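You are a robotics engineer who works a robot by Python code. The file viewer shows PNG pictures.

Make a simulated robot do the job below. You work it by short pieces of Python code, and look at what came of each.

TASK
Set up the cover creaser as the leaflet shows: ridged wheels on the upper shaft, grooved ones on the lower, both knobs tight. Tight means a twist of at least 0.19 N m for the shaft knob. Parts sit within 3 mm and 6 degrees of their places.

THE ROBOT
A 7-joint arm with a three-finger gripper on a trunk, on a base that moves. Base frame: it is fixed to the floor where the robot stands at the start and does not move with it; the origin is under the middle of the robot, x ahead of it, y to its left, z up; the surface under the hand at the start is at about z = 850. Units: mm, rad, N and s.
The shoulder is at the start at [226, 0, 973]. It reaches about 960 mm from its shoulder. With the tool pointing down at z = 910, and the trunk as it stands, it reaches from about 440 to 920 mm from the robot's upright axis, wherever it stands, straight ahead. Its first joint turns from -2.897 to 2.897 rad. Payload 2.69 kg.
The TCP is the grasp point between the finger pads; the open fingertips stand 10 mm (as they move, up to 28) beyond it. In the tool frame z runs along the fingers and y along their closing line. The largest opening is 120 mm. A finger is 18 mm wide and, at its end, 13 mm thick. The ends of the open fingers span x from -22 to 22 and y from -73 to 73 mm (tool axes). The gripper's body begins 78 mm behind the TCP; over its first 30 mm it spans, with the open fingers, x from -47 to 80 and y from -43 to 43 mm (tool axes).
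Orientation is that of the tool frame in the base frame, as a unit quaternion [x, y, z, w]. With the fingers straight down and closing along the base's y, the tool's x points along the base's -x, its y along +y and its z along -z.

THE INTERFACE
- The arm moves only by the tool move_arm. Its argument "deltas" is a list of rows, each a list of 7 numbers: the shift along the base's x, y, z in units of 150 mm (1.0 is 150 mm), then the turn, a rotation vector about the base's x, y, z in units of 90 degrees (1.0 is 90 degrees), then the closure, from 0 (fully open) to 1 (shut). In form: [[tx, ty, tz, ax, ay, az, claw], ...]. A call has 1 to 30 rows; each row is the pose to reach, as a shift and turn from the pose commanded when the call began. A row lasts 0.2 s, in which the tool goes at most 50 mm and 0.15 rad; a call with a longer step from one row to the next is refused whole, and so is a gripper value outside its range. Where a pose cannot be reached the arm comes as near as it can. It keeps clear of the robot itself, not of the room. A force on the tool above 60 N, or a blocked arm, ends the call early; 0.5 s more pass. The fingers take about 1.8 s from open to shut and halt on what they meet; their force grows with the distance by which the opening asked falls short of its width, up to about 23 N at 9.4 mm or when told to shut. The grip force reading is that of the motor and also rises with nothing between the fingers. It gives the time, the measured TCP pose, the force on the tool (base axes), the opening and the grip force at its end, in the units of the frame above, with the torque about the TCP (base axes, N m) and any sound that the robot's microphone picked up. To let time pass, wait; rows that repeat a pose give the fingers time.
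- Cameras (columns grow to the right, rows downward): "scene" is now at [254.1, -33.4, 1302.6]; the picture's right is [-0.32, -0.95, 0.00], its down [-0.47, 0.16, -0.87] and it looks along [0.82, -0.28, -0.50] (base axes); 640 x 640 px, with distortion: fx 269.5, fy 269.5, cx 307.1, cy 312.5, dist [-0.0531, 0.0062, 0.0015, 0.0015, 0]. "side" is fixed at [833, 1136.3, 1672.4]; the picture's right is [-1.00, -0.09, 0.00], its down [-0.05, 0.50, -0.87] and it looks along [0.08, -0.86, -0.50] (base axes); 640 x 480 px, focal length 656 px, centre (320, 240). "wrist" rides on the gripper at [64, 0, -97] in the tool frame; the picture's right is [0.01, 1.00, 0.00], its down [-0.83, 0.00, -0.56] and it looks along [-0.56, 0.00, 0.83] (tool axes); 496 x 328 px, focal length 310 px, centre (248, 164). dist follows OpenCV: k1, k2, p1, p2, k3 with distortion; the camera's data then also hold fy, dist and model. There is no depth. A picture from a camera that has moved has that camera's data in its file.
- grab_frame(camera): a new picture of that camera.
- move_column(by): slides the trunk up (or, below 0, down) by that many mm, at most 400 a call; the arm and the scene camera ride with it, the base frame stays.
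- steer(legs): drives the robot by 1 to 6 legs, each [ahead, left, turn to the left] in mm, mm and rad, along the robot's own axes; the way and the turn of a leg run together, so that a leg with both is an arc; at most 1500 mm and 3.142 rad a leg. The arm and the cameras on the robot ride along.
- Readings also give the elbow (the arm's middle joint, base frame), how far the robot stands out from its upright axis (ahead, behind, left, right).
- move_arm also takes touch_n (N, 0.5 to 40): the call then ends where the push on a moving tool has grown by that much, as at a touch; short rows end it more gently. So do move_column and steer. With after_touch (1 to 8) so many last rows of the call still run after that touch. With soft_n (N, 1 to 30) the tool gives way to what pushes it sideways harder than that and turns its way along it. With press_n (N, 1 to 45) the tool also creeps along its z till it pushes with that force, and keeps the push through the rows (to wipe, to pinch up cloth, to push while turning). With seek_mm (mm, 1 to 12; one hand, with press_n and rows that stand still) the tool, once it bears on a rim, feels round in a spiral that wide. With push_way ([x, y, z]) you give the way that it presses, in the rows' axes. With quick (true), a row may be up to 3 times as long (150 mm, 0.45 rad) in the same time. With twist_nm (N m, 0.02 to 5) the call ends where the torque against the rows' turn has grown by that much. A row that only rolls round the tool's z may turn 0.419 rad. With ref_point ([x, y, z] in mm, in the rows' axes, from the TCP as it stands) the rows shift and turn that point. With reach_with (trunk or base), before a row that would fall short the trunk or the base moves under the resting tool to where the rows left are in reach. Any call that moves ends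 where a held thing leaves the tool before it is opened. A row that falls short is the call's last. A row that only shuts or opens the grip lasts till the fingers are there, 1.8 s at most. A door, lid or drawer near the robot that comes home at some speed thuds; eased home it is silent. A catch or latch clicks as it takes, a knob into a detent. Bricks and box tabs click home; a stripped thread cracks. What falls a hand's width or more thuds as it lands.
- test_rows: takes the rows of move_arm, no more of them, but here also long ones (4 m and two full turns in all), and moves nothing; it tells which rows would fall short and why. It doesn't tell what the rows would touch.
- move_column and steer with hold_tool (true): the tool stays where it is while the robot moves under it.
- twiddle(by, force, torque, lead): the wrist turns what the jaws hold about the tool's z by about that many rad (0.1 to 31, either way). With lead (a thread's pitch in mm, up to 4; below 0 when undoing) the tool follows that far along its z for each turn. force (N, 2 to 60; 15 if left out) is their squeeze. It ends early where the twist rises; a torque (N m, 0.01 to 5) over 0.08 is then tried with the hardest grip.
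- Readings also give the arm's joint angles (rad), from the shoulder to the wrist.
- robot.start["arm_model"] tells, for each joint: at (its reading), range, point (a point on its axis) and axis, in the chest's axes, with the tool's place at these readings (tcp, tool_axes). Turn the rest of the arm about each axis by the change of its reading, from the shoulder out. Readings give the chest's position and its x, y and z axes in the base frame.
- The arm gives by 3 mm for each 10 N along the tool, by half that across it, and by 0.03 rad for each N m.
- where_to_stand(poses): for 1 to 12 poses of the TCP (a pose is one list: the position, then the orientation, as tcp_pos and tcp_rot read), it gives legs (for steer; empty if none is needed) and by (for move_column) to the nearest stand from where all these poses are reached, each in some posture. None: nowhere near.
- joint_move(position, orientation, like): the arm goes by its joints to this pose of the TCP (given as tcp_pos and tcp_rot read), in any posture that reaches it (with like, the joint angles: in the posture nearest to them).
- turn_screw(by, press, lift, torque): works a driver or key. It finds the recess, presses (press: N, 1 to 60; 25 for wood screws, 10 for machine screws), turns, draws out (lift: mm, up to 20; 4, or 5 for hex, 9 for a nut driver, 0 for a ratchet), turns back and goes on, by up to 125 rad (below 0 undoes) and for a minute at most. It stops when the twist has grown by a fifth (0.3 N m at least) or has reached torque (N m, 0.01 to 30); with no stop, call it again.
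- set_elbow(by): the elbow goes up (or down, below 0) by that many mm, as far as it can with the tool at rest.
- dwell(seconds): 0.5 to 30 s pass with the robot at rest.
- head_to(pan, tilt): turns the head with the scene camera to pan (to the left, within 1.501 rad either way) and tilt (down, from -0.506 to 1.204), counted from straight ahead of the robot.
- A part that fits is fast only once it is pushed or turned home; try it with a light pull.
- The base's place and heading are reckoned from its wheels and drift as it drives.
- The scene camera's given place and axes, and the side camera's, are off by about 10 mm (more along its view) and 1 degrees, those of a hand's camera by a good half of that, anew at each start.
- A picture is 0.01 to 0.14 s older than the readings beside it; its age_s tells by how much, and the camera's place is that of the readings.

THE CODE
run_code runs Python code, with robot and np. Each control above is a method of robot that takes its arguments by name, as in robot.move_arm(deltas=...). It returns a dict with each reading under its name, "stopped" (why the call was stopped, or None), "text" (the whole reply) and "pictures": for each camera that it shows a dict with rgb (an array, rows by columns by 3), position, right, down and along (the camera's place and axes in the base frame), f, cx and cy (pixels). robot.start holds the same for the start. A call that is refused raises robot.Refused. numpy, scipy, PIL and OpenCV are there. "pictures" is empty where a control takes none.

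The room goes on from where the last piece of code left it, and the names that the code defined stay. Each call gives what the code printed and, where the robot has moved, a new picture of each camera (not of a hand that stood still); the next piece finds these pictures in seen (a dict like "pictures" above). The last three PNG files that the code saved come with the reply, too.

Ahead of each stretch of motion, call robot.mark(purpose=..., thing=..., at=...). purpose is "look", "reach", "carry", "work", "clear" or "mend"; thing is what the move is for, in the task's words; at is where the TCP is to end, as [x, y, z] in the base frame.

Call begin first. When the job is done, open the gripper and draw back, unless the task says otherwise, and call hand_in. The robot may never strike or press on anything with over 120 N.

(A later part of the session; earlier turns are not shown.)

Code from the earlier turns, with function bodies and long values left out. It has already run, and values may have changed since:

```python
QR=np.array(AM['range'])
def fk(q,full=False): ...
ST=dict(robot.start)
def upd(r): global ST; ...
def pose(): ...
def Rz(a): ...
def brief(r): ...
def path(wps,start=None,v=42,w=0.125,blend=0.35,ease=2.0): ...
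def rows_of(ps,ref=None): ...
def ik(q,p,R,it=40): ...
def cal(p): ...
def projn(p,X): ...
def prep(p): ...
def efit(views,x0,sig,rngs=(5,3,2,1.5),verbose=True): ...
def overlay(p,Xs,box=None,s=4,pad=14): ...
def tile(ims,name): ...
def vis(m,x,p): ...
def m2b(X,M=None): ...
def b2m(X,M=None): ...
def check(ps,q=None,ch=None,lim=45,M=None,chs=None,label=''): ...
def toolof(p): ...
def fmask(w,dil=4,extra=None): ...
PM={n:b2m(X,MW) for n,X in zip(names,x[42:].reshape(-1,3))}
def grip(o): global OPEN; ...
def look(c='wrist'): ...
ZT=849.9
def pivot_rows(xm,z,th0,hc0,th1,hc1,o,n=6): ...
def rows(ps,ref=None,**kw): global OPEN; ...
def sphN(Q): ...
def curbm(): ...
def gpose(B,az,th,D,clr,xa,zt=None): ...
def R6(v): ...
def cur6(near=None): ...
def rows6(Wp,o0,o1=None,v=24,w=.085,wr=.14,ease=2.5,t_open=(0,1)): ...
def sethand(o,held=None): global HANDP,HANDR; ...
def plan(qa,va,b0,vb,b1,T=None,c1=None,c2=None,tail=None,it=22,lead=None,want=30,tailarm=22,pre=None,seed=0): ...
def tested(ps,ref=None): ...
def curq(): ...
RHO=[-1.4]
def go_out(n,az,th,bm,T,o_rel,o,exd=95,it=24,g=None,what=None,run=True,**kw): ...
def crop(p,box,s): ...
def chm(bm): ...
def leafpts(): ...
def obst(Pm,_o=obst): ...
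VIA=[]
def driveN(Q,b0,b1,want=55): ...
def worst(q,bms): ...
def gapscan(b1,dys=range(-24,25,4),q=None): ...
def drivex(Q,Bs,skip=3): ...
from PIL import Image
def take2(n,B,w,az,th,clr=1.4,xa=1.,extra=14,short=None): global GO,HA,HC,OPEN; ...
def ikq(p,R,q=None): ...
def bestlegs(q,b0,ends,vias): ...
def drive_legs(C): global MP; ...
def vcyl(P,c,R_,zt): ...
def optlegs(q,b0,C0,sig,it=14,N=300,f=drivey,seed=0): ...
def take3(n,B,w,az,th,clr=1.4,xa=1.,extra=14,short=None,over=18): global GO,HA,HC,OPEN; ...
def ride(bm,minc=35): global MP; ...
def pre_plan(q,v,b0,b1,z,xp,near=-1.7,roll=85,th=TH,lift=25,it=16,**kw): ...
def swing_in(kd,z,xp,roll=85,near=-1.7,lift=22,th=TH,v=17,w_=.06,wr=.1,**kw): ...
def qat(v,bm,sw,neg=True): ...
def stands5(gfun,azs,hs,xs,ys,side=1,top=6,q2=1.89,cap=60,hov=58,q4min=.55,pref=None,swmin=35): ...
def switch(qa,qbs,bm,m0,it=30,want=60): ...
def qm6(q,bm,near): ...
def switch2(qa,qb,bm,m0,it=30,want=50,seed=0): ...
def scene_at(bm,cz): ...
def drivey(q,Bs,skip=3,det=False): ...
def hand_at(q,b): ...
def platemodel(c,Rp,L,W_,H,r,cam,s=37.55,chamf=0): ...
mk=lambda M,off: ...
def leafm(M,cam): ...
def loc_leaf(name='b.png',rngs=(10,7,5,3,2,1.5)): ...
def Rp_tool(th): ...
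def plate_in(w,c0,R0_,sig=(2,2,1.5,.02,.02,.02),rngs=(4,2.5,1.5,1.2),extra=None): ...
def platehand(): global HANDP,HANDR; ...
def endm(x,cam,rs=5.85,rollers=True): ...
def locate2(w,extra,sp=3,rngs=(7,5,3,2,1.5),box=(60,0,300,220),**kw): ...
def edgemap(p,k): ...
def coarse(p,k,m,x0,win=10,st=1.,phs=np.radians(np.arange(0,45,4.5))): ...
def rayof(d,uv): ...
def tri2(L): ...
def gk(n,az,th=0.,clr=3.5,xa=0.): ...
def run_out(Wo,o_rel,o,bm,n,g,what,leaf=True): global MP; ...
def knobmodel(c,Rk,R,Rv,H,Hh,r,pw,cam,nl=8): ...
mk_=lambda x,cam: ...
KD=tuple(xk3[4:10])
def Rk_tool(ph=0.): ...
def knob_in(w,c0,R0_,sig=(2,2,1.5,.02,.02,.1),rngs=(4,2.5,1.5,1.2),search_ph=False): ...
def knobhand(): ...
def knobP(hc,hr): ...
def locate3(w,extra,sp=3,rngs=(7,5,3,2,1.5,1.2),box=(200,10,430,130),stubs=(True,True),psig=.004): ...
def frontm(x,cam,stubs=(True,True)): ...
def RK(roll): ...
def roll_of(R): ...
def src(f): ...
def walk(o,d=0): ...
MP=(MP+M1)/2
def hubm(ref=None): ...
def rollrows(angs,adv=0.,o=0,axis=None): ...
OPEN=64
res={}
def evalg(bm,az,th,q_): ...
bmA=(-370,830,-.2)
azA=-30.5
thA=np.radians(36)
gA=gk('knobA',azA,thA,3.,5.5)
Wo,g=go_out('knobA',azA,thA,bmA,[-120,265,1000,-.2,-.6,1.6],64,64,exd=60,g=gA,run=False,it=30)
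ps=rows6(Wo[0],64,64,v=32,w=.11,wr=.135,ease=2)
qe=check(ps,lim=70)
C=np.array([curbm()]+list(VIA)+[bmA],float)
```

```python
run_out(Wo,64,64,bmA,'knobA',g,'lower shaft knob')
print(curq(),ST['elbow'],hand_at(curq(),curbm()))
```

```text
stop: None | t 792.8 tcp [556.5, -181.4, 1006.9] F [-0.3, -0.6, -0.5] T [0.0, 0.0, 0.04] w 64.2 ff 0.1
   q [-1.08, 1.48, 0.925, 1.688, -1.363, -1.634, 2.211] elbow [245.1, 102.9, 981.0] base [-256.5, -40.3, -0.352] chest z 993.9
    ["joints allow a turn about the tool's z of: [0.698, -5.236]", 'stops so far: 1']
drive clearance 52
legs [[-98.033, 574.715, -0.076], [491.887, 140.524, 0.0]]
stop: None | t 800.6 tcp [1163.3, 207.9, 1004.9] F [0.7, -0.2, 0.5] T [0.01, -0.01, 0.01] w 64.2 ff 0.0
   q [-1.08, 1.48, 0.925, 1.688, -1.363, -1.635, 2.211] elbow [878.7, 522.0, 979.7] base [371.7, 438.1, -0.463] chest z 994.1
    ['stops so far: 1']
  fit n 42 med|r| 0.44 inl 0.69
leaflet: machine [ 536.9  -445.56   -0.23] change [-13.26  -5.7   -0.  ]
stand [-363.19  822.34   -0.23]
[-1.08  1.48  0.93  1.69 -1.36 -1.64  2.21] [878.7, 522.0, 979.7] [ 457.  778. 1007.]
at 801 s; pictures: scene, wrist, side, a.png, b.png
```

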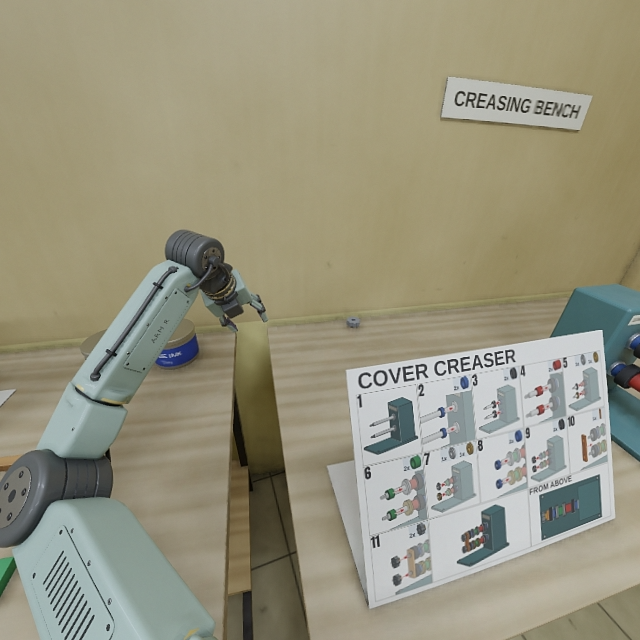

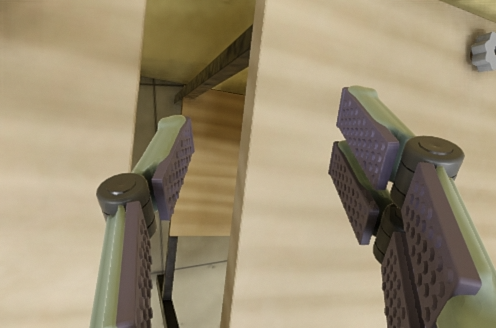

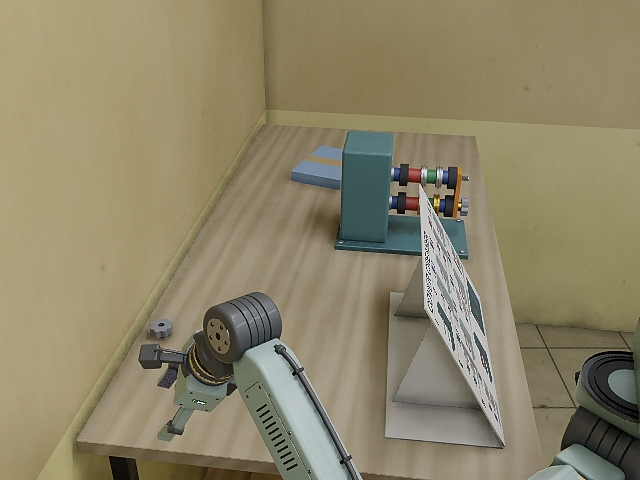

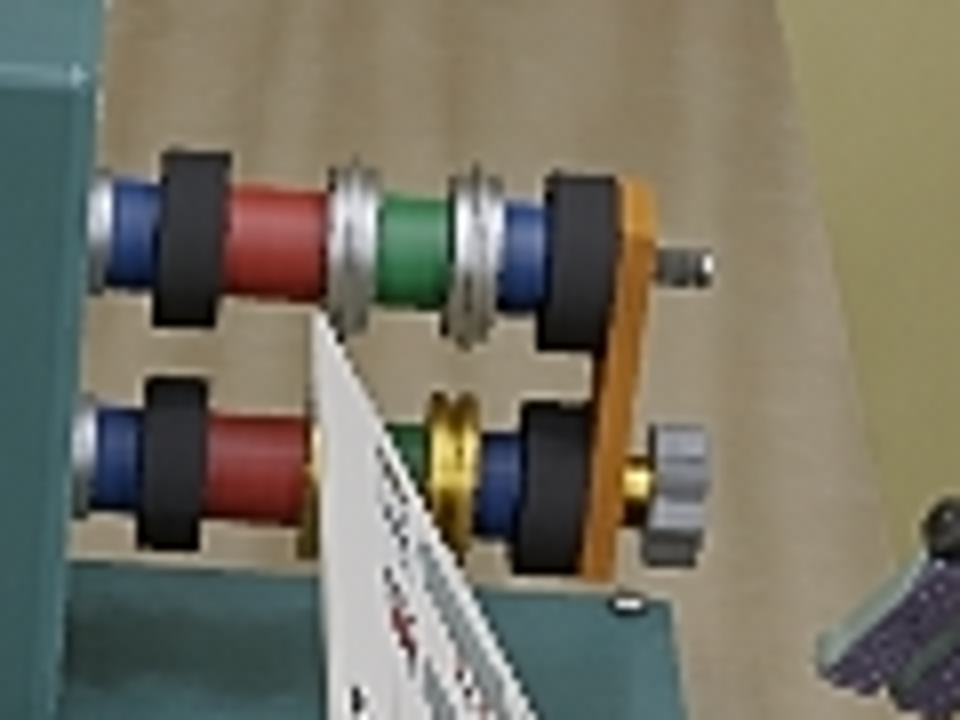

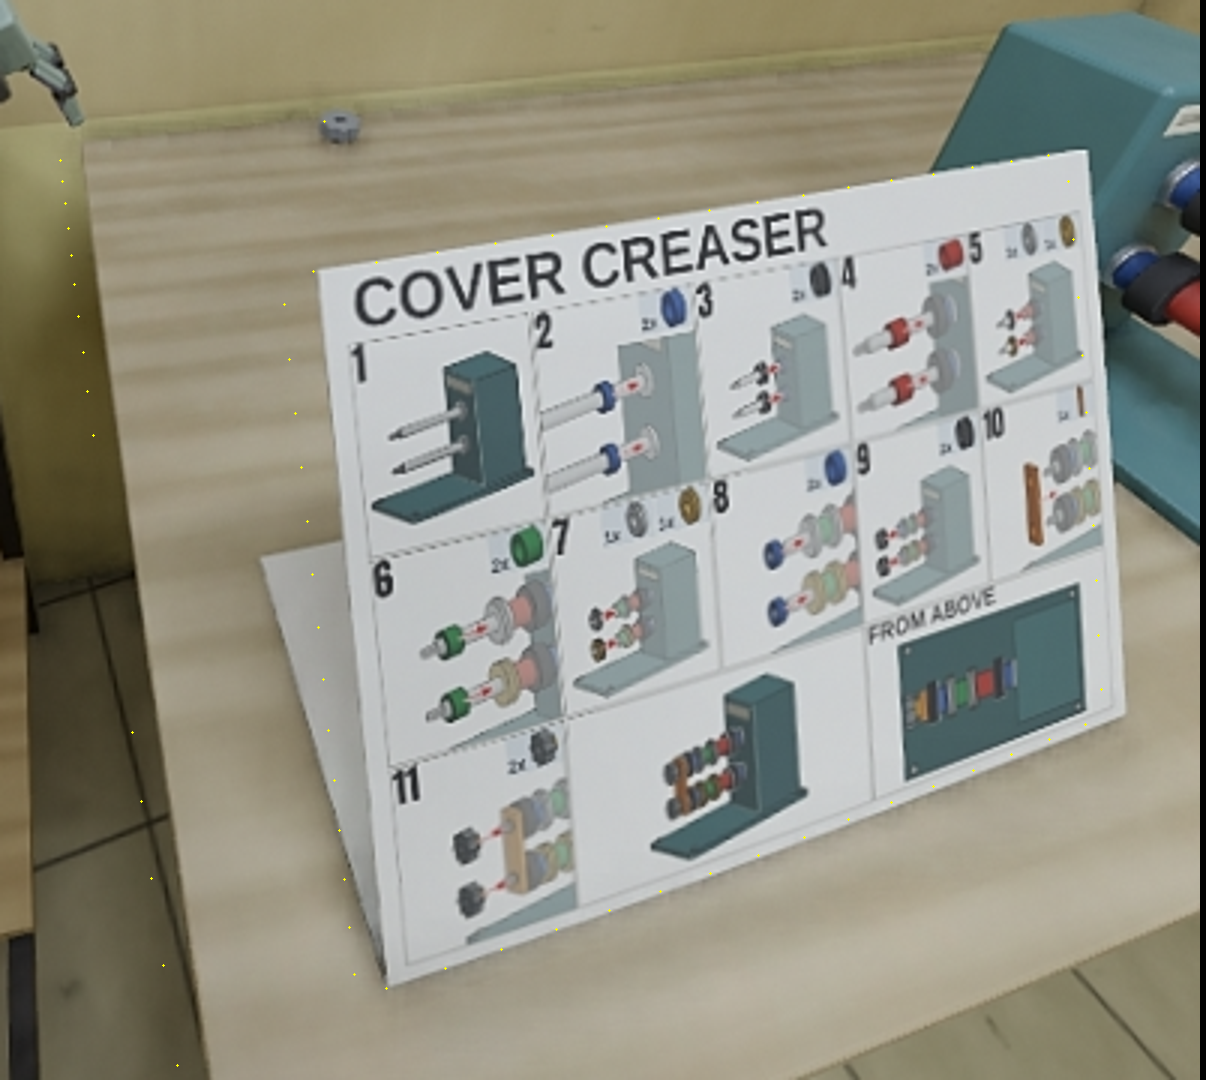

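```python
VIA[:]=[]
MP=MP+np.r_[(Rz(MP[2])@[0,-19,0])[:2],0]
MP=loc_leaf(rngs=(7,5,3,2,1.5));print('stand',curbm())
w=look('wrist');pw=prep(cal(w));print('knob expected in wrist at',projn(pw,m2b([PM['knobA']])))
Image.fromarray(crop(w,(400,0,496,100),8)).save('a.png')
```

```text
fit n 70 med|r| 0.31 inl 0.67
leaflet: machine [ 530.08 -458.39   -0.24] change [-2.46  5.66 -0.01]
stand [-364.66  834.15   -0.23]
knob expected in wrist at [[491.68  54.  ]]
at 801 s; pictures: b.png, a.png
```

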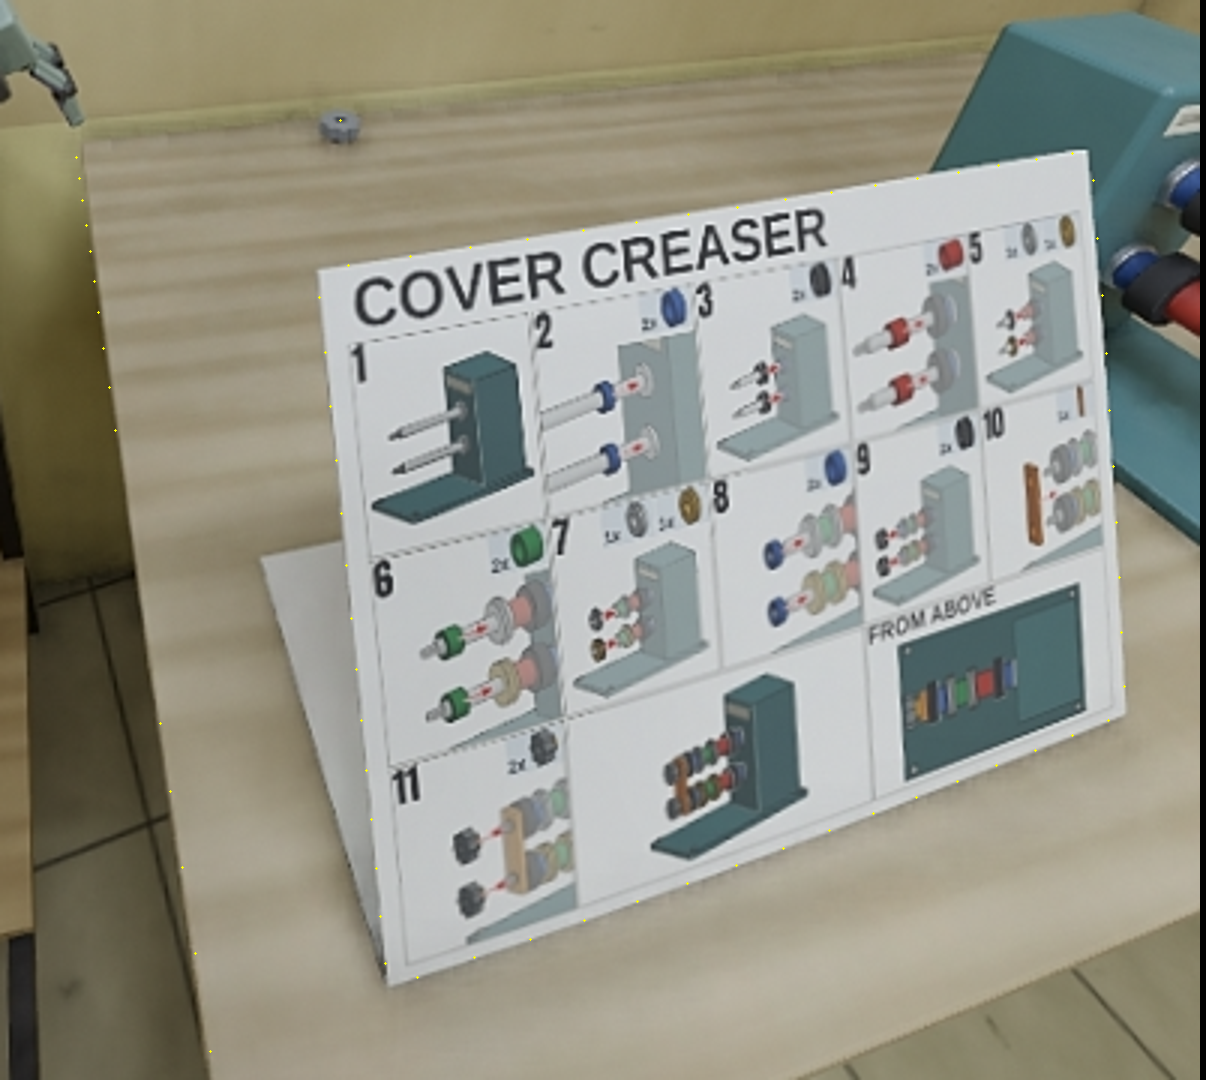

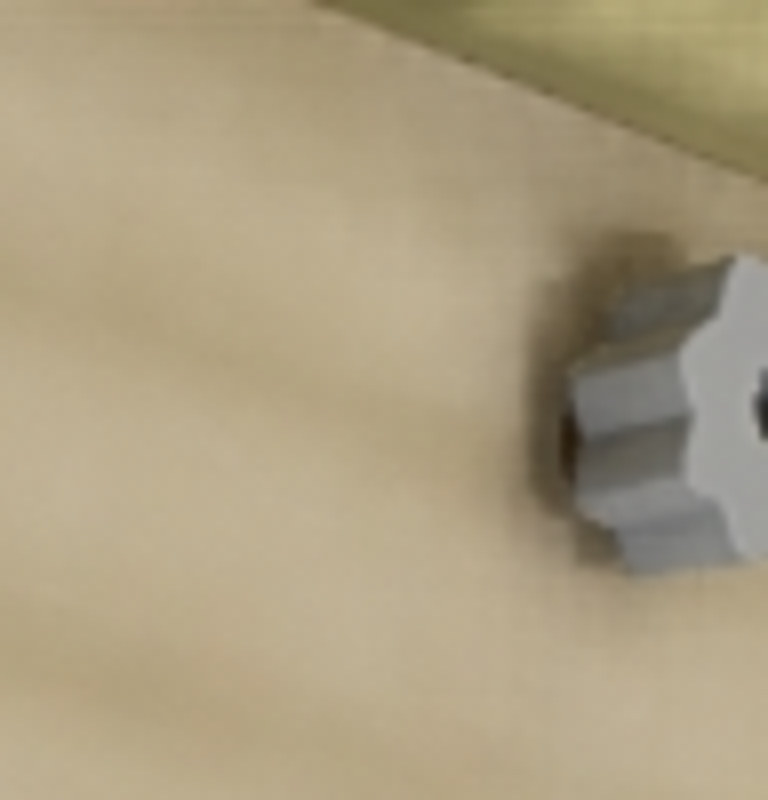

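```python
gA=gk('knobA',azA,thA,3.,5.5);g,pre=gA;sethand(64);va=cur6(RHO[0]);print(va,pre)
W_,qs=plan(curq(),va,curbm(),pre,curbm(),tail=np.array([pre+(g-pre)*u for u in(.5,1)]),it=20)
ps=rows6(W_[0],64,62,v=32,w=.11);q1=check(ps,lim=80);print(robot.test_rows(deltas=rows_of(ps))['text'])
ps2=rows6(np.array([pre,g]),62,62);q2=check(ps2,q=q1,lim=80);print(worst(q2,[curbm()]))
```

```text
[ 458.87  796.46 1004.9    -0.27   -0.54    2.93] [565.43 485.31 935.16  -0.32  -0.54   0.53]
plan cost 1.87
   {'arm': 40.43, 'hand': 33.05, 'short': 0.0, 'mg': 0.24, 'self': 72.67, 'len': 337.34, 'step': 0.14}
   {'arm': 32.43, 'hand': 3.68, 'short': 0.0, 'mg': 0.37, 'self': 110.7, 'len': 58.0, 'step': 0.1}
   q [-0.31  1.45  0.94  1.1  -0.93 -1.46 -0.3 ] [-0.23  1.43  0.96  0.92 -0.91 -1.33 -0.23]
   ctrl [[496, 687, 981, -0.3, -0.4, 2.0], [532, 583, 959, -0.3, -0.4, 1.2], [565, 485, 935, -0.3, -0.5, 0.5]]
 n 20 err 0.0 q [-0.32  1.44  0.94  1.13 -0.94 -1.47 -0.31] margin [1.78 0.69 1.61 0.88 1.5  0.35 0.82] maxstep 0.15 elbow [925. 255. 968.] {('table', 'elbow'): (40, 18), ('wall', 'knuckle'): (50, 19), ('leaflet', 'upper'): (75, 19)}
every row is in reach
 n 5 err 0.1 q [-0.24  1.42  0.96  0.96 -0.91 -1.35 -0.25] margin [2.55 0.73 1.6  0.92 1.93 0.55 2.69] maxstep 0.06 elbow [918. 229. 960.] {('table', 'elbow'): (31, 4), ('leaflet', 'upper'): (71, 1), ('wall', 'knuckle'): (21, 4), ('table', 'knuckle'): (40, 4), ('leaflet', 'elbow'): (55, 4)}
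{'table': (8, 45, -365), 'leaflet': (55, 10, -365), 'wall': (8, 48, -365)}
at 801 s; pictures: scene, wrist, side
```

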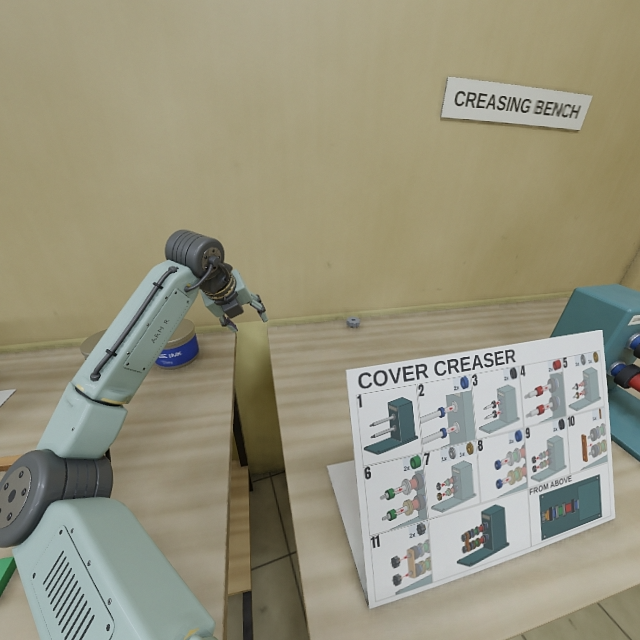

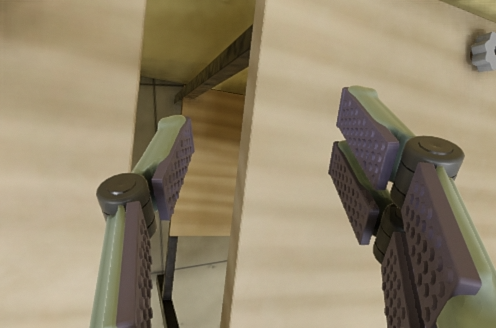

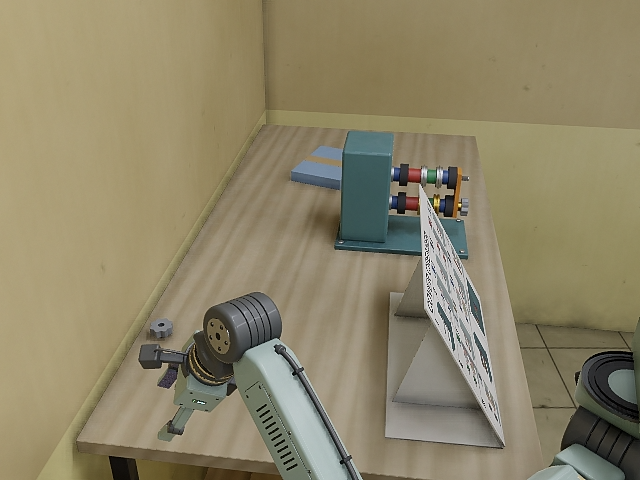

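```python
robot.mark(purpose='reach',thing='second shaft knob',at=[float(v) for v in m2b(g[:3])])
r=upd(robot.set_elbow(by=50));brief(r)
va=cur6(RHO[0])
W_,qs=plan(curq(),va,curbm(),pre,curbm(),tail=np.array([pre+(g-pre)*u for u in(.5,1)]),it=14)
ps=rows6(W_[0],64,62,v=32,w=.11);q1=check(ps,lim=80);t=robot.test_rows(deltas=rows_of(ps))['text'];print(t)
ps2=rows6(np.array([pre,g]),62,62);q2=check(ps2,q=q1,lim=80);wr=worst(q2,[curbm()]);print(wr)
if t.startswith('every') and wr.get('leaflet',(99,))[0]>=42:
    r=rows(ps);RHO[0]=pre[5];print(worst(curq(),[curbm()]))
```

```text
stop: None | t 801.6 tcp [1162.5, 207.9, 1007.7] F [0.0, -0.8, 0.9] T [0.01, -0.01, 0.0] w 64.2 ff 0.1
   q [-1.176, 1.646, 1.089, 1.681, -1.536, -1.454, 2.189] elbow [863.0, 549.2, 1033.7] base [372.1, 438.1, -0.463] chest z 990.4
    ['stops so far: 1']
plan cost 1.87
   {'arm': 79.68, 'hand': 33.05, 'short': 0.0, 'mg': 0.34, 'self': 49.39, 'len': 336.55, 'step': 0.13}
   {'arm': 62.73, 'hand': 3.68, 'short': 0.0, 'mg': 0.37, 'self': 97.28, 'len': 58.0, 'step': 0.1}
   q [-0.38  1.6   1.21  1.1  -1.2  -1.32 -0.38] [-0.29  1.56  1.24  0.92 -1.17 -1.22 -0.31]
   ctrl [[495, 689, 982, -0.3, -0.5, 2.1], [533, 585, 958, -0.3, -0.5, 1.4], [565, 485, 935, -0.3, -0.5, 0.5]]
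 n 20 err 0.0 q [-0.4   1.6   1.22  1.12 -1.2  -1.32 -0.39] margin [1.69 0.51 1.35 0.89 1.33 0.55 0.85] maxstep 0.16 elbow [ 929.  278. 1013.] {('wall', 'knuckle'): (50, 19)}
every row is in reach
 n 5 err 0.1 q [-0.3   1.55  1.25  0.95 -1.17 -1.22 -0.32] margin [2.47 0.57 1.32 0.91 1.67 0.69 2.62] maxstep 0.06 elbow [923. 246. 996.] {('table', 'elbow'): (64, 4), ('wall', 'knuckle'): (21, 4), ('table', 'knuckle'): (40, 4), ('leaflet', 'upper'): (73, 4)}
{'table': (8, 45, -364), 'wall': (7, 48, -364)}
stop: None | t 805.9 tcp [1194.2, -118.6, 935.2] F [0.0, -0.4, -0.1] T [-0.01, -0.01, 0.01] w 62.7 ff 0.2
   q [-0.386, 1.58, 1.199, 1.121, -1.171, -1.328, -0.386] elbow [931.0, 277.5, 1010.2] base [372.1, 438.1, -0.462] chest z 995.0
    ["joints allow a turn about the tool's z of: [3.316, -3.665]", 'stops so far: 1']
{'table': (54, 45, -364), 'wall': (36, 48, -364)}
at 806 s; pictures: scene, wrist, side
```

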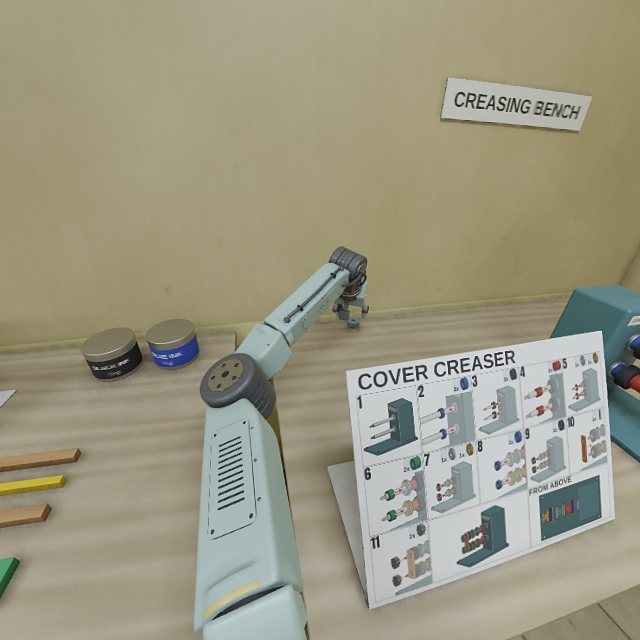

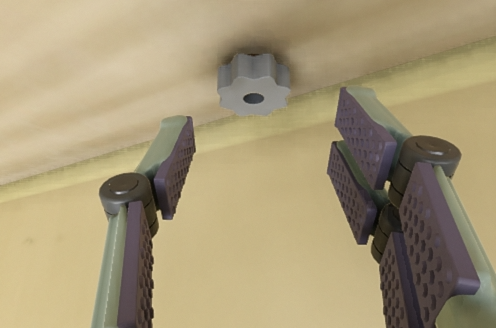

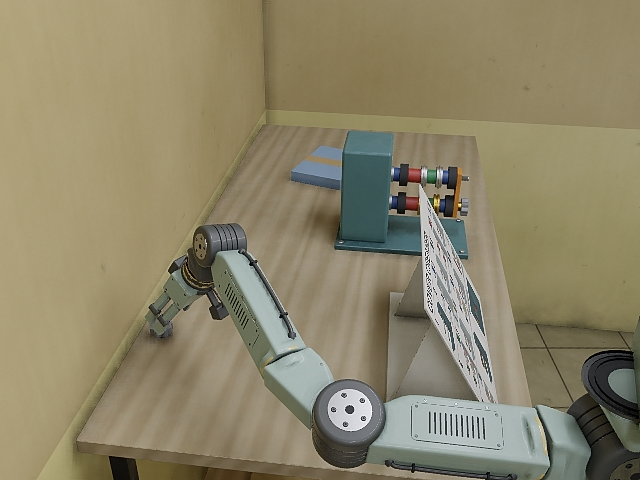

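```python
w=look('wrist');ref=toolof(w);p=prep(cal(w));k=fmask(w['width'],2)
B=m2b(PM['knobA']);x=coarse(p,k,mk_,[B[0],B[1],0,849.5,*KD],win=14)
x,ms=efit([(p,mk_,k)],x,[5,5,.1,3,.02,.02,.02,.02,.02,.02],(3,2,1.5,1.2))
print(x[:4],'machine',b2m([x[0],x[1],x[3]]),'lobes at',np.degrees(x[2]-MP[2])%45)
tile([overlay(p,[vis(mk_,x,p)],s=8)],'a.png');xA=x.copy();print(ref[0],pose()[0],ZT)
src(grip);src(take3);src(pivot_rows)
```

```text
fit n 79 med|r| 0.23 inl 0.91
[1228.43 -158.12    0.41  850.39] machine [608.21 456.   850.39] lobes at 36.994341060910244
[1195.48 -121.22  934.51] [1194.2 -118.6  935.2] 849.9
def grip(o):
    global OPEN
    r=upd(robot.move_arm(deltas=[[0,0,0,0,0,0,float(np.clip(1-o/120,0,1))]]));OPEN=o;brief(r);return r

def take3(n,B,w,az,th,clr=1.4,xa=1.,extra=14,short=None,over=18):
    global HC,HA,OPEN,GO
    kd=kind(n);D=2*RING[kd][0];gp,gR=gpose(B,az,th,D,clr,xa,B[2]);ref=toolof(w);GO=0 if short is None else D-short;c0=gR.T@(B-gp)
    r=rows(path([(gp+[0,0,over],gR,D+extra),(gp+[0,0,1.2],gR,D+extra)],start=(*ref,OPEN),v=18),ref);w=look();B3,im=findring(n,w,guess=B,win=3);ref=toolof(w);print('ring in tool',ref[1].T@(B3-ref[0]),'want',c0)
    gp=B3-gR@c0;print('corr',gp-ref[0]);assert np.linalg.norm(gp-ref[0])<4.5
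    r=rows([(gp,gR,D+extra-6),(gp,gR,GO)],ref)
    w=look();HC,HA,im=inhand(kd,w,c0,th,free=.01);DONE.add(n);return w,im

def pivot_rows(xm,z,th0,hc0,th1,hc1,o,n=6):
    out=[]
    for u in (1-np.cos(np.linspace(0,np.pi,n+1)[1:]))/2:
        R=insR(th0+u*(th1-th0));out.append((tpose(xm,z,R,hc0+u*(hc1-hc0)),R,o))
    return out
at 806 s; pictures: a.png
```

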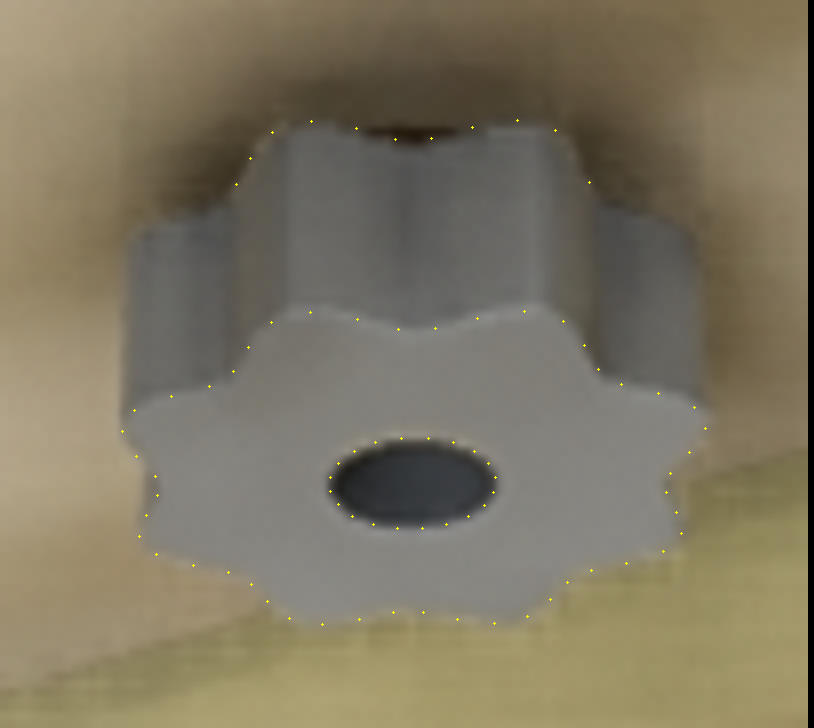

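```python
B=np.array([xA[0],xA[1],xA[3]]);azb=np.radians(azA)+MP[2]
gp,gR=gpose(B,azb,thA,44,3.,5.5,B[2]);c0=gR.T@(B-gp);R0k=gR.T@Rz(xA[2]);print('want in tool',c0)
ps=path([(gp-gR[:,2]*22,gR,62),(gp+[0,0,.5],gR,58)],start=(*ref,OPEN),v=16);tested(ps,ref);check(ps,lim=70)
r=rows(ps,ref,touch_n=6)
w=look('wrist');ref=toolof(w);c_,Rn_,im=knob_in(w,c0,R0k);tile([im],'a.png')
print('knob base',ref[0]+ref[1]@c_,'error in base axes',ref[1]@(c_-c0))
```

```text
want in tool [12.96  0.   37.97]
 n 6 err 0.1 q [-0.28  1.54  1.23  0.92 -1.15 -1.22 -0.31] margin [2.48 0.59 1.34 0.88 1.69 0.69 2.62] maxstep 0.05 elbow [921. 237. 997.] {('wall', 'knuckle'): (19, 5), ('table', 'knuckle'): (41, 5), ('table', 'elbow'): (65, 5), ('leaflet', 'upper'): (69, 5)}
stop: None | t 808.8 tcp [1218.6, -148.0, 888.8] F [-0.1, -0.2, 0.9] T [-0.01, 0.0, 0.02] w 57.5 ff 0.1
   q [-0.278, 1.532, 1.208, 0.923, -1.14, -1.23, -0.298] elbow [921.9, 237.8, 992.1] base [372.1, 438.1, -0.463] chest z 995.0
    ["joints allow a turn about the tool's z of: [3.316, -2.793]", 'stops so far: 1']
  fit n 78 med|r| 0.24 inl 0.77
knob in tool [12.46  0.87 37.74] d [-0.5   0.87 -0.24] turn [-0.7  -0.1  -0.15] axis [-0.59 -0.01 -0.81] w 57.5
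knob base [1227.32 -156.62  851.26] error in base axes [0.8  0.44 0.48]
at 809 s; pictures: scene, wrist, side, a.png
```

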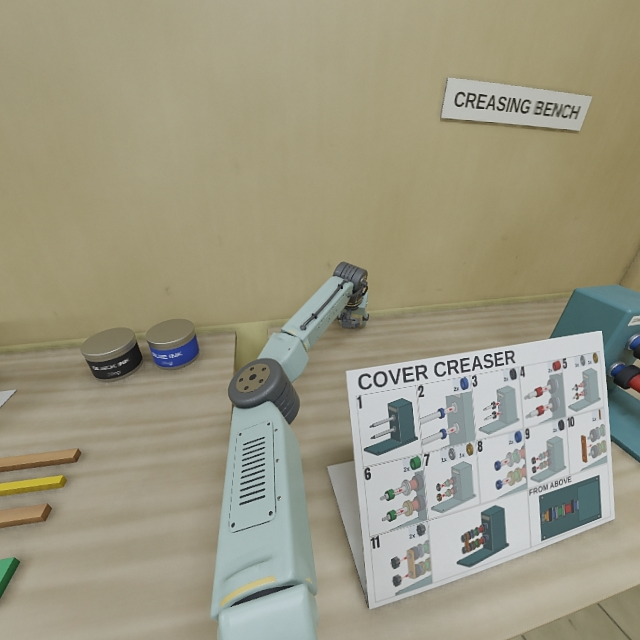

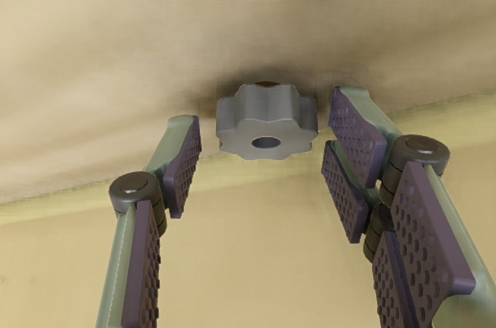

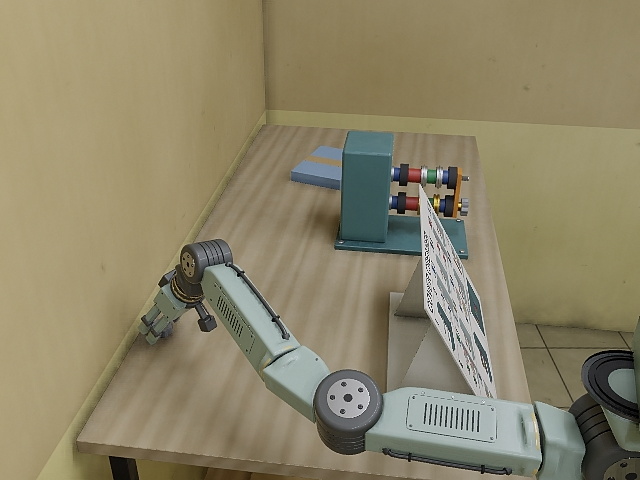

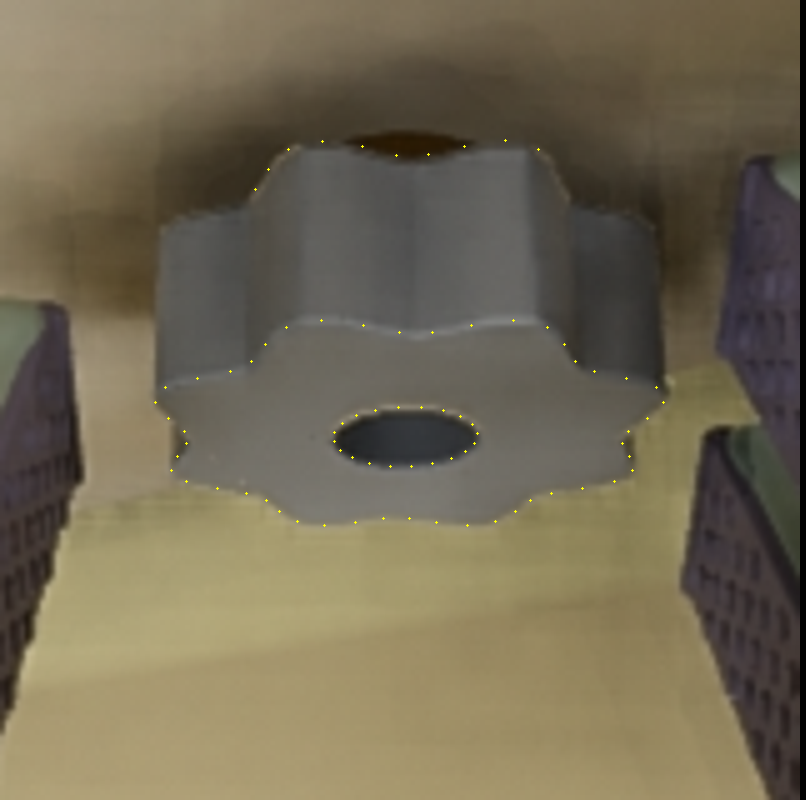

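```python
r=grip(36)
w=look('wrist');ref=toolof(w);HC,HR,im=knob_in(w,c_,Rn_);tile([im],'a.png')
print('knob axis in base',ref[1]@HR[:,2])
```

```text
stop: None | t 809.6 tcp [1218.7, -147.7, 889.2] F [0.3, -0.4, -0.1] T [-0.04, -0.02, 0.0] w 44.0 ff 17.8
   q [-0.278, 1.532, 1.206, 0.923, -1.14, -1.23, -0.298] elbow [921.9, 237.8, 992.1] base [372.1, 438.1, -0.463] chest z 995.0
    ['mean force: [-0.03, 0.06, -0.16]', "joints allow a turn about the tool's z of: [3.316, -2.793]", 'stops so far: 1']
  fit n 71 med|r| 0.17 inl 0.90
knob in tool [12.99  0.04 37.38] d [ 0.53 -0.83 -0.36] turn [ 0.36  0.89 -0.17] axis [-0.6 -0.  -0.8] w 44.0
knob axis in base [ 0.01 -0.01  1.  ]
at 810 s; pictures: scene, wrist, side, a.png
```

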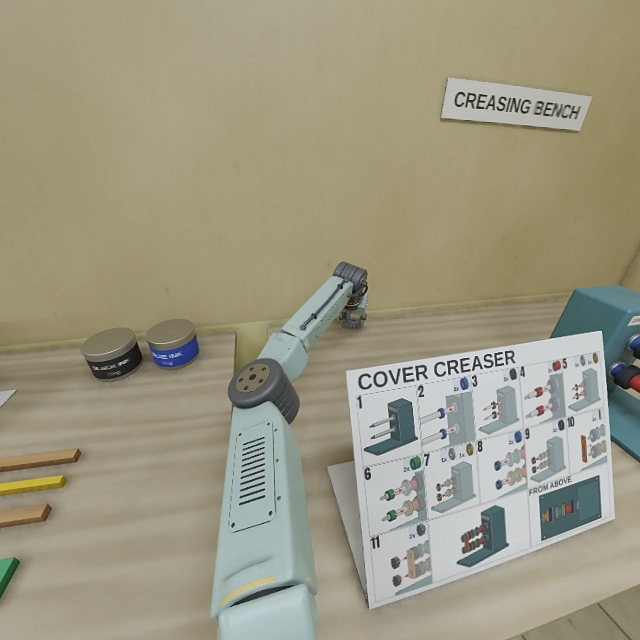

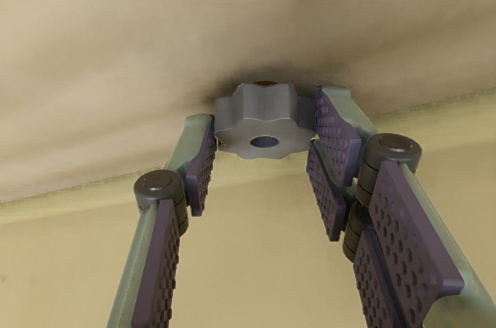

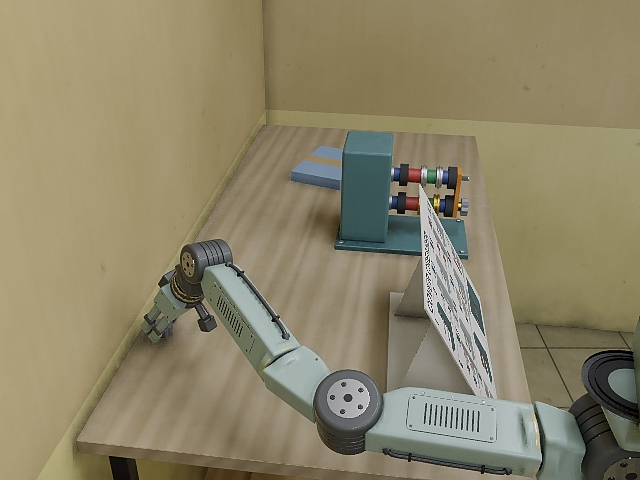

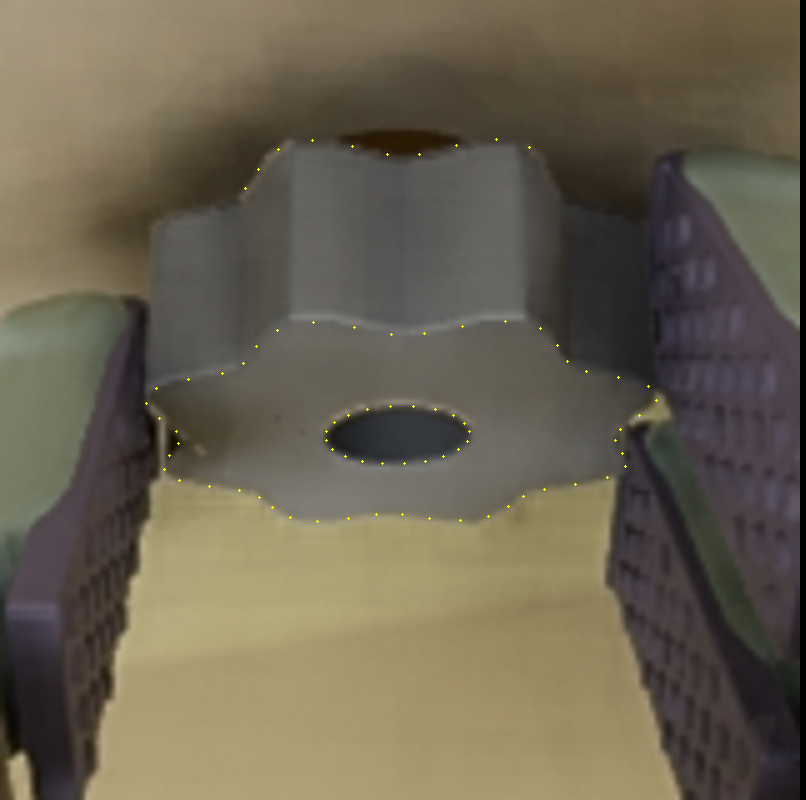

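```python
def near_rows(S,az1,o=36,h=5.):
    p0,R0_=ref;Bk=p0+R0_@HC;R1=Rz(np.radians(az1-azA))@R0_;B1=np.r_[m2b([S[0],S[1],0])[:2],Bk[2]];u=(B1-Bk)/np.linalg.norm(B1-Bk)
    return path([(Bk+u*10+[0,0,h]-R0_@HC,R0_,o),(B1-u*8+[0,0,h]-R1@HC,R1,o),(B1+[0,0,1.5]-R1@HC,R1,o)],start=(*ref,o),v=26,w=.1),B1,R1
def pivot(B1,azb,th0,hc0,o,n=9,clr=3.8):
    out=[]
    for u in (1-np.cos(np.linspace(0,np.pi,n+1)[1:]))/2:
        th=th0*(1-u);gp,gR=gpose(B1,azb,th,44,3.+(clr-3.)*u+1.0*np.sin(np.pi*u),5.5*(1-u),B1[2]);out.append((gp,gR,o))
    return out
for S,az1 in (((490,610),-30.5),((470,620),-40),((450,640),-45)):
    ps,B1,R1=near_rows(S,az1);q1=check(ps,lim=70,label=str(S));pv=pivot(B1,np.radians(az1)+MP[2],thA,HC,56);q2=check(pv,q=q1,lim=70)
    print(robot.test_rows(deltas=rows_of((ps+pv)[:30],ref))['text'],len(ps+pv))
```

```text
(490, 610) n 10 err 0.1 q [-0.84  1.4   1.19  1.72 -1.16 -1.41 -0.48] margin [2.02 0.63 1.36 0.84 1.7  0.6  2.52] maxstep 0.13 elbow [917. 436. 948.] {('table', 'elbow'): (17, 9), ('table', 'knuckle'): (42, 9), ('wall', 'knuckle'): (29, 0)}
 n 9 err 0.1 q [-0.44  1.62  1.27  0.98 -1.45 -1.85 -0.23] margin [2.03 0.54 1.29 0.85 1.42 0.16 2.52] maxstep 0.13 elbow [ 931.  292. 1024.] {('table', 'elbow'): (19, 0), ('table', 'knuckle'): (42, 0)}
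every row is in reach 19
(470, 620) n 11 err 0.1 q [-0.9   1.37  1.17  1.76 -1.26 -1.4  -0.29] margin [1.96 0.63 1.36 0.81 1.61 0.61 2.65] maxstep 0.12 elbow [909. 457. 936.] {('table', 'elbow'): (6, 10), ('table', 'knuckle'): (42, 10), ('wall', 'knuckle'): (29, 0)}
 n 9 err 0.1 q [-0.51  1.62  1.28  1.12 -1.49 -1.85 -0.13] margin [1.97 0.55 1.28 0.81 1.38 0.16 2.71] maxstep 0.11 elbow [ 934.  320. 1022.] {('table', 'elbow'): (9, 0), ('table', 'knuckle'): (42, 0)}
every row is in reach 20
(450, 640) n 12 err 0.1 q [-0.97  1.34  1.15  1.81 -1.32 -1.41 -0.18] margin [1.89 0.63 1.36 0.75 1.54 0.6  2.67] maxstep 0.12 elbow [898. 480. 927.] {('table', 'elbow'): (-3, 11), ('table', 'knuckle'): (42, 11), ('wall', 'knuckle'): (29, 0)}
 n 9 err 0.1 q [-0.61  1.61  1.28  1.26 -1.52 -1.86 -0.09] margin [1.9  0.55 1.28 0.76 1.34 0.15 2.82] maxstep 0.10 elbow [ 934.  353. 1019.] {('table', 'elbow'): (0, 0), ('table', 'knuckle'): (42, 0)}
every row is in reach 21
at 810 s; pictures: scene, wrist, side
```

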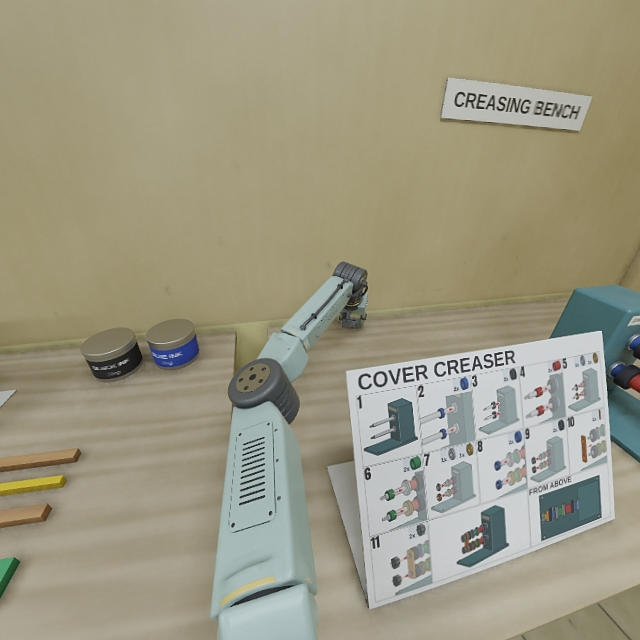

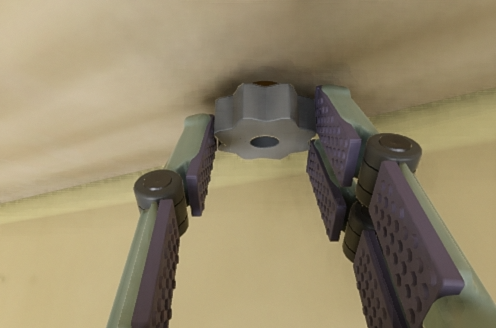

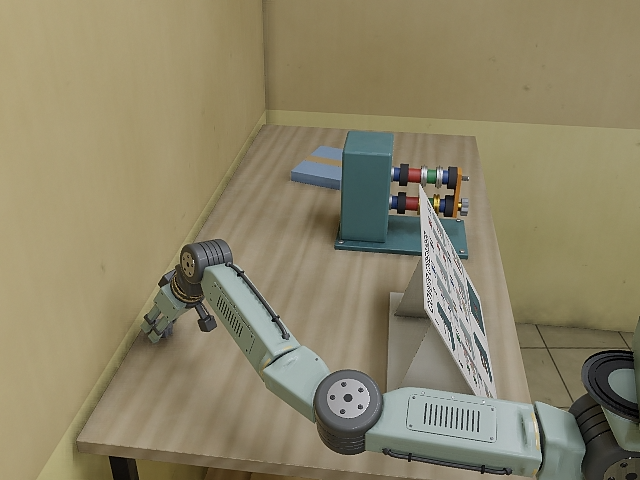

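```python
def elbow_up(q,dz):
    q=np.array(q,float);p0,R0_=fk(q);z0=fk(q,True)[2][3][2]
    for _ in range(400):
        pp,RR,pts,ax=fk(q,True)
        if pts[3][2]-z0>=dz: break
        J=np.r_[np.cross(ax,pp-pts).T/300,ax.T];n=np.linalg.svd(J)[2][-1]
        if fk(q+n*.01,True)[2][3][2]<pts[3][2]: n=-n
        q,_=ik(q+n*.01,p0,R0_)
    return q
for dz in (30,45,60):
    qe=elbow_up(curq(),dz);print(dz,qe,worst(qe,[curbm()]))
    for S,az1 in (((495,600),-30.5),((480,615),-35)):
        ps,B1,R1=near_rows(S,az1);q1=check(ps,q=qe,lim=70,label=str(S));pv=pivot(B1,np.radians(az1)+MP[2],thA,HC,56);q2=check(pv,q=q1,lim=70)
```

```text
30 [-0.31  1.64  1.43  0.92 -1.35 -1.13 -0.34] {'table': (8, 45, -364), 'wall': (6, 48, -364)}
(495, 600) n 10 err 0.1 q [-0.87  1.62  1.4   1.69 -1.33 -1.19 -0.56] margin [1.99 0.52 1.14 0.87 1.52 0.81 2.44] maxstep 0.12 elbow [ 917.  446. 1020.] {('table', 'knuckle'): (42, 9), ('wall', 'knuckle'): (29, 0)}
 n 9 err 0.1 q [-0.42  1.74  1.5   0.92 -1.66 -1.73 -0.21] margin [2.   0.42 1.07 0.88 1.2  0.28 2.44] maxstep 0.14 elbow [ 926.  284. 1058.] {('table', 'knuckle'): (42, 0)}
(480, 615) n 10 err 0.1 q [-0.94  1.6   1.38  1.74 -1.37 -1.19 -0.46] margin [1.93 0.52 1.14 0.82 1.48 0.82 2.54] maxstep 0.13 elbow [ 909.  468. 1013.] {('table', 'knuckle'): (42, 9), ('wall', 'knuckle'): (29, 0)}
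 n 9 err 0.1 q [-0.5   1.75  1.5   1.05 -1.69 -1.72 -0.18] margin [1.94 0.42 1.07 0.83 1.18 0.29 2.54] maxstep 0.12 elbow [ 928.  313. 1060.] {('table', 'knuckle'): (42, 0)}
45 [-0.31  1.69  1.53  0.92 -1.45 -1.08 -0.35] {'table': (8, 45, -364), 'wall': (6, 48, -364)}
(495, 600) n 10 err 0.1 q [-0.88  1.73  1.49  1.69 -1.41 -1.09 -0.58] margin [1.98 0.43 1.04 0.87 1.42 0.91 2.42] maxstep 0.12 elbow [ 912.  448. 1054.] {('table', 'knuckle'): (42, 9), ('wall', 'knuckle'): (29, 0)}
 n 9 err 0.1 q [-0.42  1.79  1.6   0.92 -1.76 -1.68 -0.2 ] margin [1.99 0.37 0.97 0.88 1.1  0.33 2.42] maxstep 0.14 elbow [ 923.  284. 1072.] {('table', 'knuckle'): (42, 0)}
(480, 615) n 10 err 0.1 q [-0.95  1.71  1.46  1.74 -1.46 -1.08 -0.47] margin [1.91 0.45 1.04 0.82 1.4  0.92 2.52] maxstep 0.13 elbow [ 904.  472. 1047.] {('table', 'knuckle'): (42, 9), ('wall', 'knuckle'): (29, 0)}
 n 9 err 0.1 q [-0.5   1.8   1.59  1.05 -1.78 -1.67 -0.17] margin [1.92 0.36 0.97 0.83 1.08 0.34 2.52] maxstep 0.12 elbow [ 925.  314. 1077.] {('table', 'knuckle'): (42, 0)}
60 [-0.31  1.74  1.64  0.92 -1.55 -1.02 -0.35] {'table': (8, 45, -364), 'wall': (6, 48, -364)}
(495, 600) n 10 err 0.1 q [-0.89  1.84  1.59  1.69 -1.51 -0.98 -0.6 ] margin [1.97 0.32 0.93 0.87 1.31 0.98 2.41] maxstep 0.12 elbow [ 904.  446. 1091.] {('table', 'knuckle'): (42, 9), ('wall', 'knuckle'): (29, 0)}
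 n 9 err 0.1 q [-0.41  1.84  1.7   0.92 -1.87 -1.63 -0.19] margin [1.99 0.3  0.86 0.88 1.   0.38 2.41] maxstep 0.14 elbow [ 919.  283. 1087.] {('table', 'knuckle'): (42, 0)}
(480, 615) n 10 err 0.1 q [-0.96  1.82  1.56  1.74 -1.55 -0.97 -0.48] margin [1.9  0.34 0.93 0.82 1.31 0.98 2.51] maxstep 0.13 elbow [ 897.  470. 1084.] {('table', 'knuckle'): (42, 9), ('wall', 'knuckle'): (29, 0)}
 n 9 err 0.1 q [-0.5   1.86  1.69  1.05 -1.88 -1.61 -0.16] margin [1.91 0.29 0.87 0.83 0.98 0.4  2.52] maxstep 0.12 elbow [ 921.  312. 1093.] {('table', 'knuckle'): (42, 0)}
at 810 s; pictures: none, as the robot has not moved
```

```python
S=(480,615);az1=-35
ps,B1,R1=near_rows(S,az1)
robot.mark(purpose='carry',thing='second shaft knob, to where it can be gripped square',at=[float(v) for v in ps[-1][0]])
r=upd(robot.set_elbow(by=35));brief(r)
ps[-1]=(ps[-1][0]-[0,0,1.2],ps[-1][1],36)
check(ps,lim=70);tested(ps,ref)
r=rows(ps,ref)
w=look('wrist');ref=toolof(w);c_,Rn_,im=knob_in(w,HC,HR);tile([im],'a.png')
print('knob base',ref[0]+ref[1]@c_,pose()[0]+pose()[1]@c_,'axis',ref[1]@Rn_[:,2])
```

```text
stop: None | t 810.5 tcp [1218.6, -147.4, 888.0] F [0.4, 0.4, 0.4] T [0.01, -0.02, 0.01] w 44.0 ff 17.3
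   q [-0.302, 1.534, 1.297, 0.949, -1.187, -1.171, -0.332] elbow [924.8, 239.8, 1013.7] base [372.1, 438.0, -0.463] chest z 1017.5
    ['stops so far: 1']
 n 10 err 0.0 q [-0.91  1.43  1.28  1.75 -1.23 -1.3  -0.42] margin [1.95 0.63 1.27 0.81 1.63 0.71 2.57] maxstep 0.13 elbow [910. 459. 975.] {('table', 'knuckle'): (41, 9), ('wall', 'knuckle'): (29, 0), ('table', 'elbow'): (43, 9)}
stop: None | t 813.0 tcp [1135.0, 36.1, 889.1] F [0.9, 0.7, -1.1] T [0.01, 0.03, -0.04] w 44.0 ff 16.9
   q [-0.901, 1.419, 1.286, 1.758, -1.213, -1.304, -0.424] elbow [909.5, 458.0, 973.8] base [372.1, 438.0, -0.463] chest z 1020.3
    ["joints allow a turn about the tool's z of: [3.491, -4.363]", 'stops so far: 1']
  fit n 72 med|r| 0.15 inl 0.89
knob in tool [12.99  0.08 37.36] d [-0.    0.03 -0.01] turn [-0.19 -0.16 -0.15] axis [-0.6 -0.  -0.8] w 44.0
knob base [1141.67   26.79  850.8 ] [1142.55   27.69  851.19] axis [ 0.01 -0.01  1.  ]
at 813 s; pictures: scene, wrist, side, a.png
```

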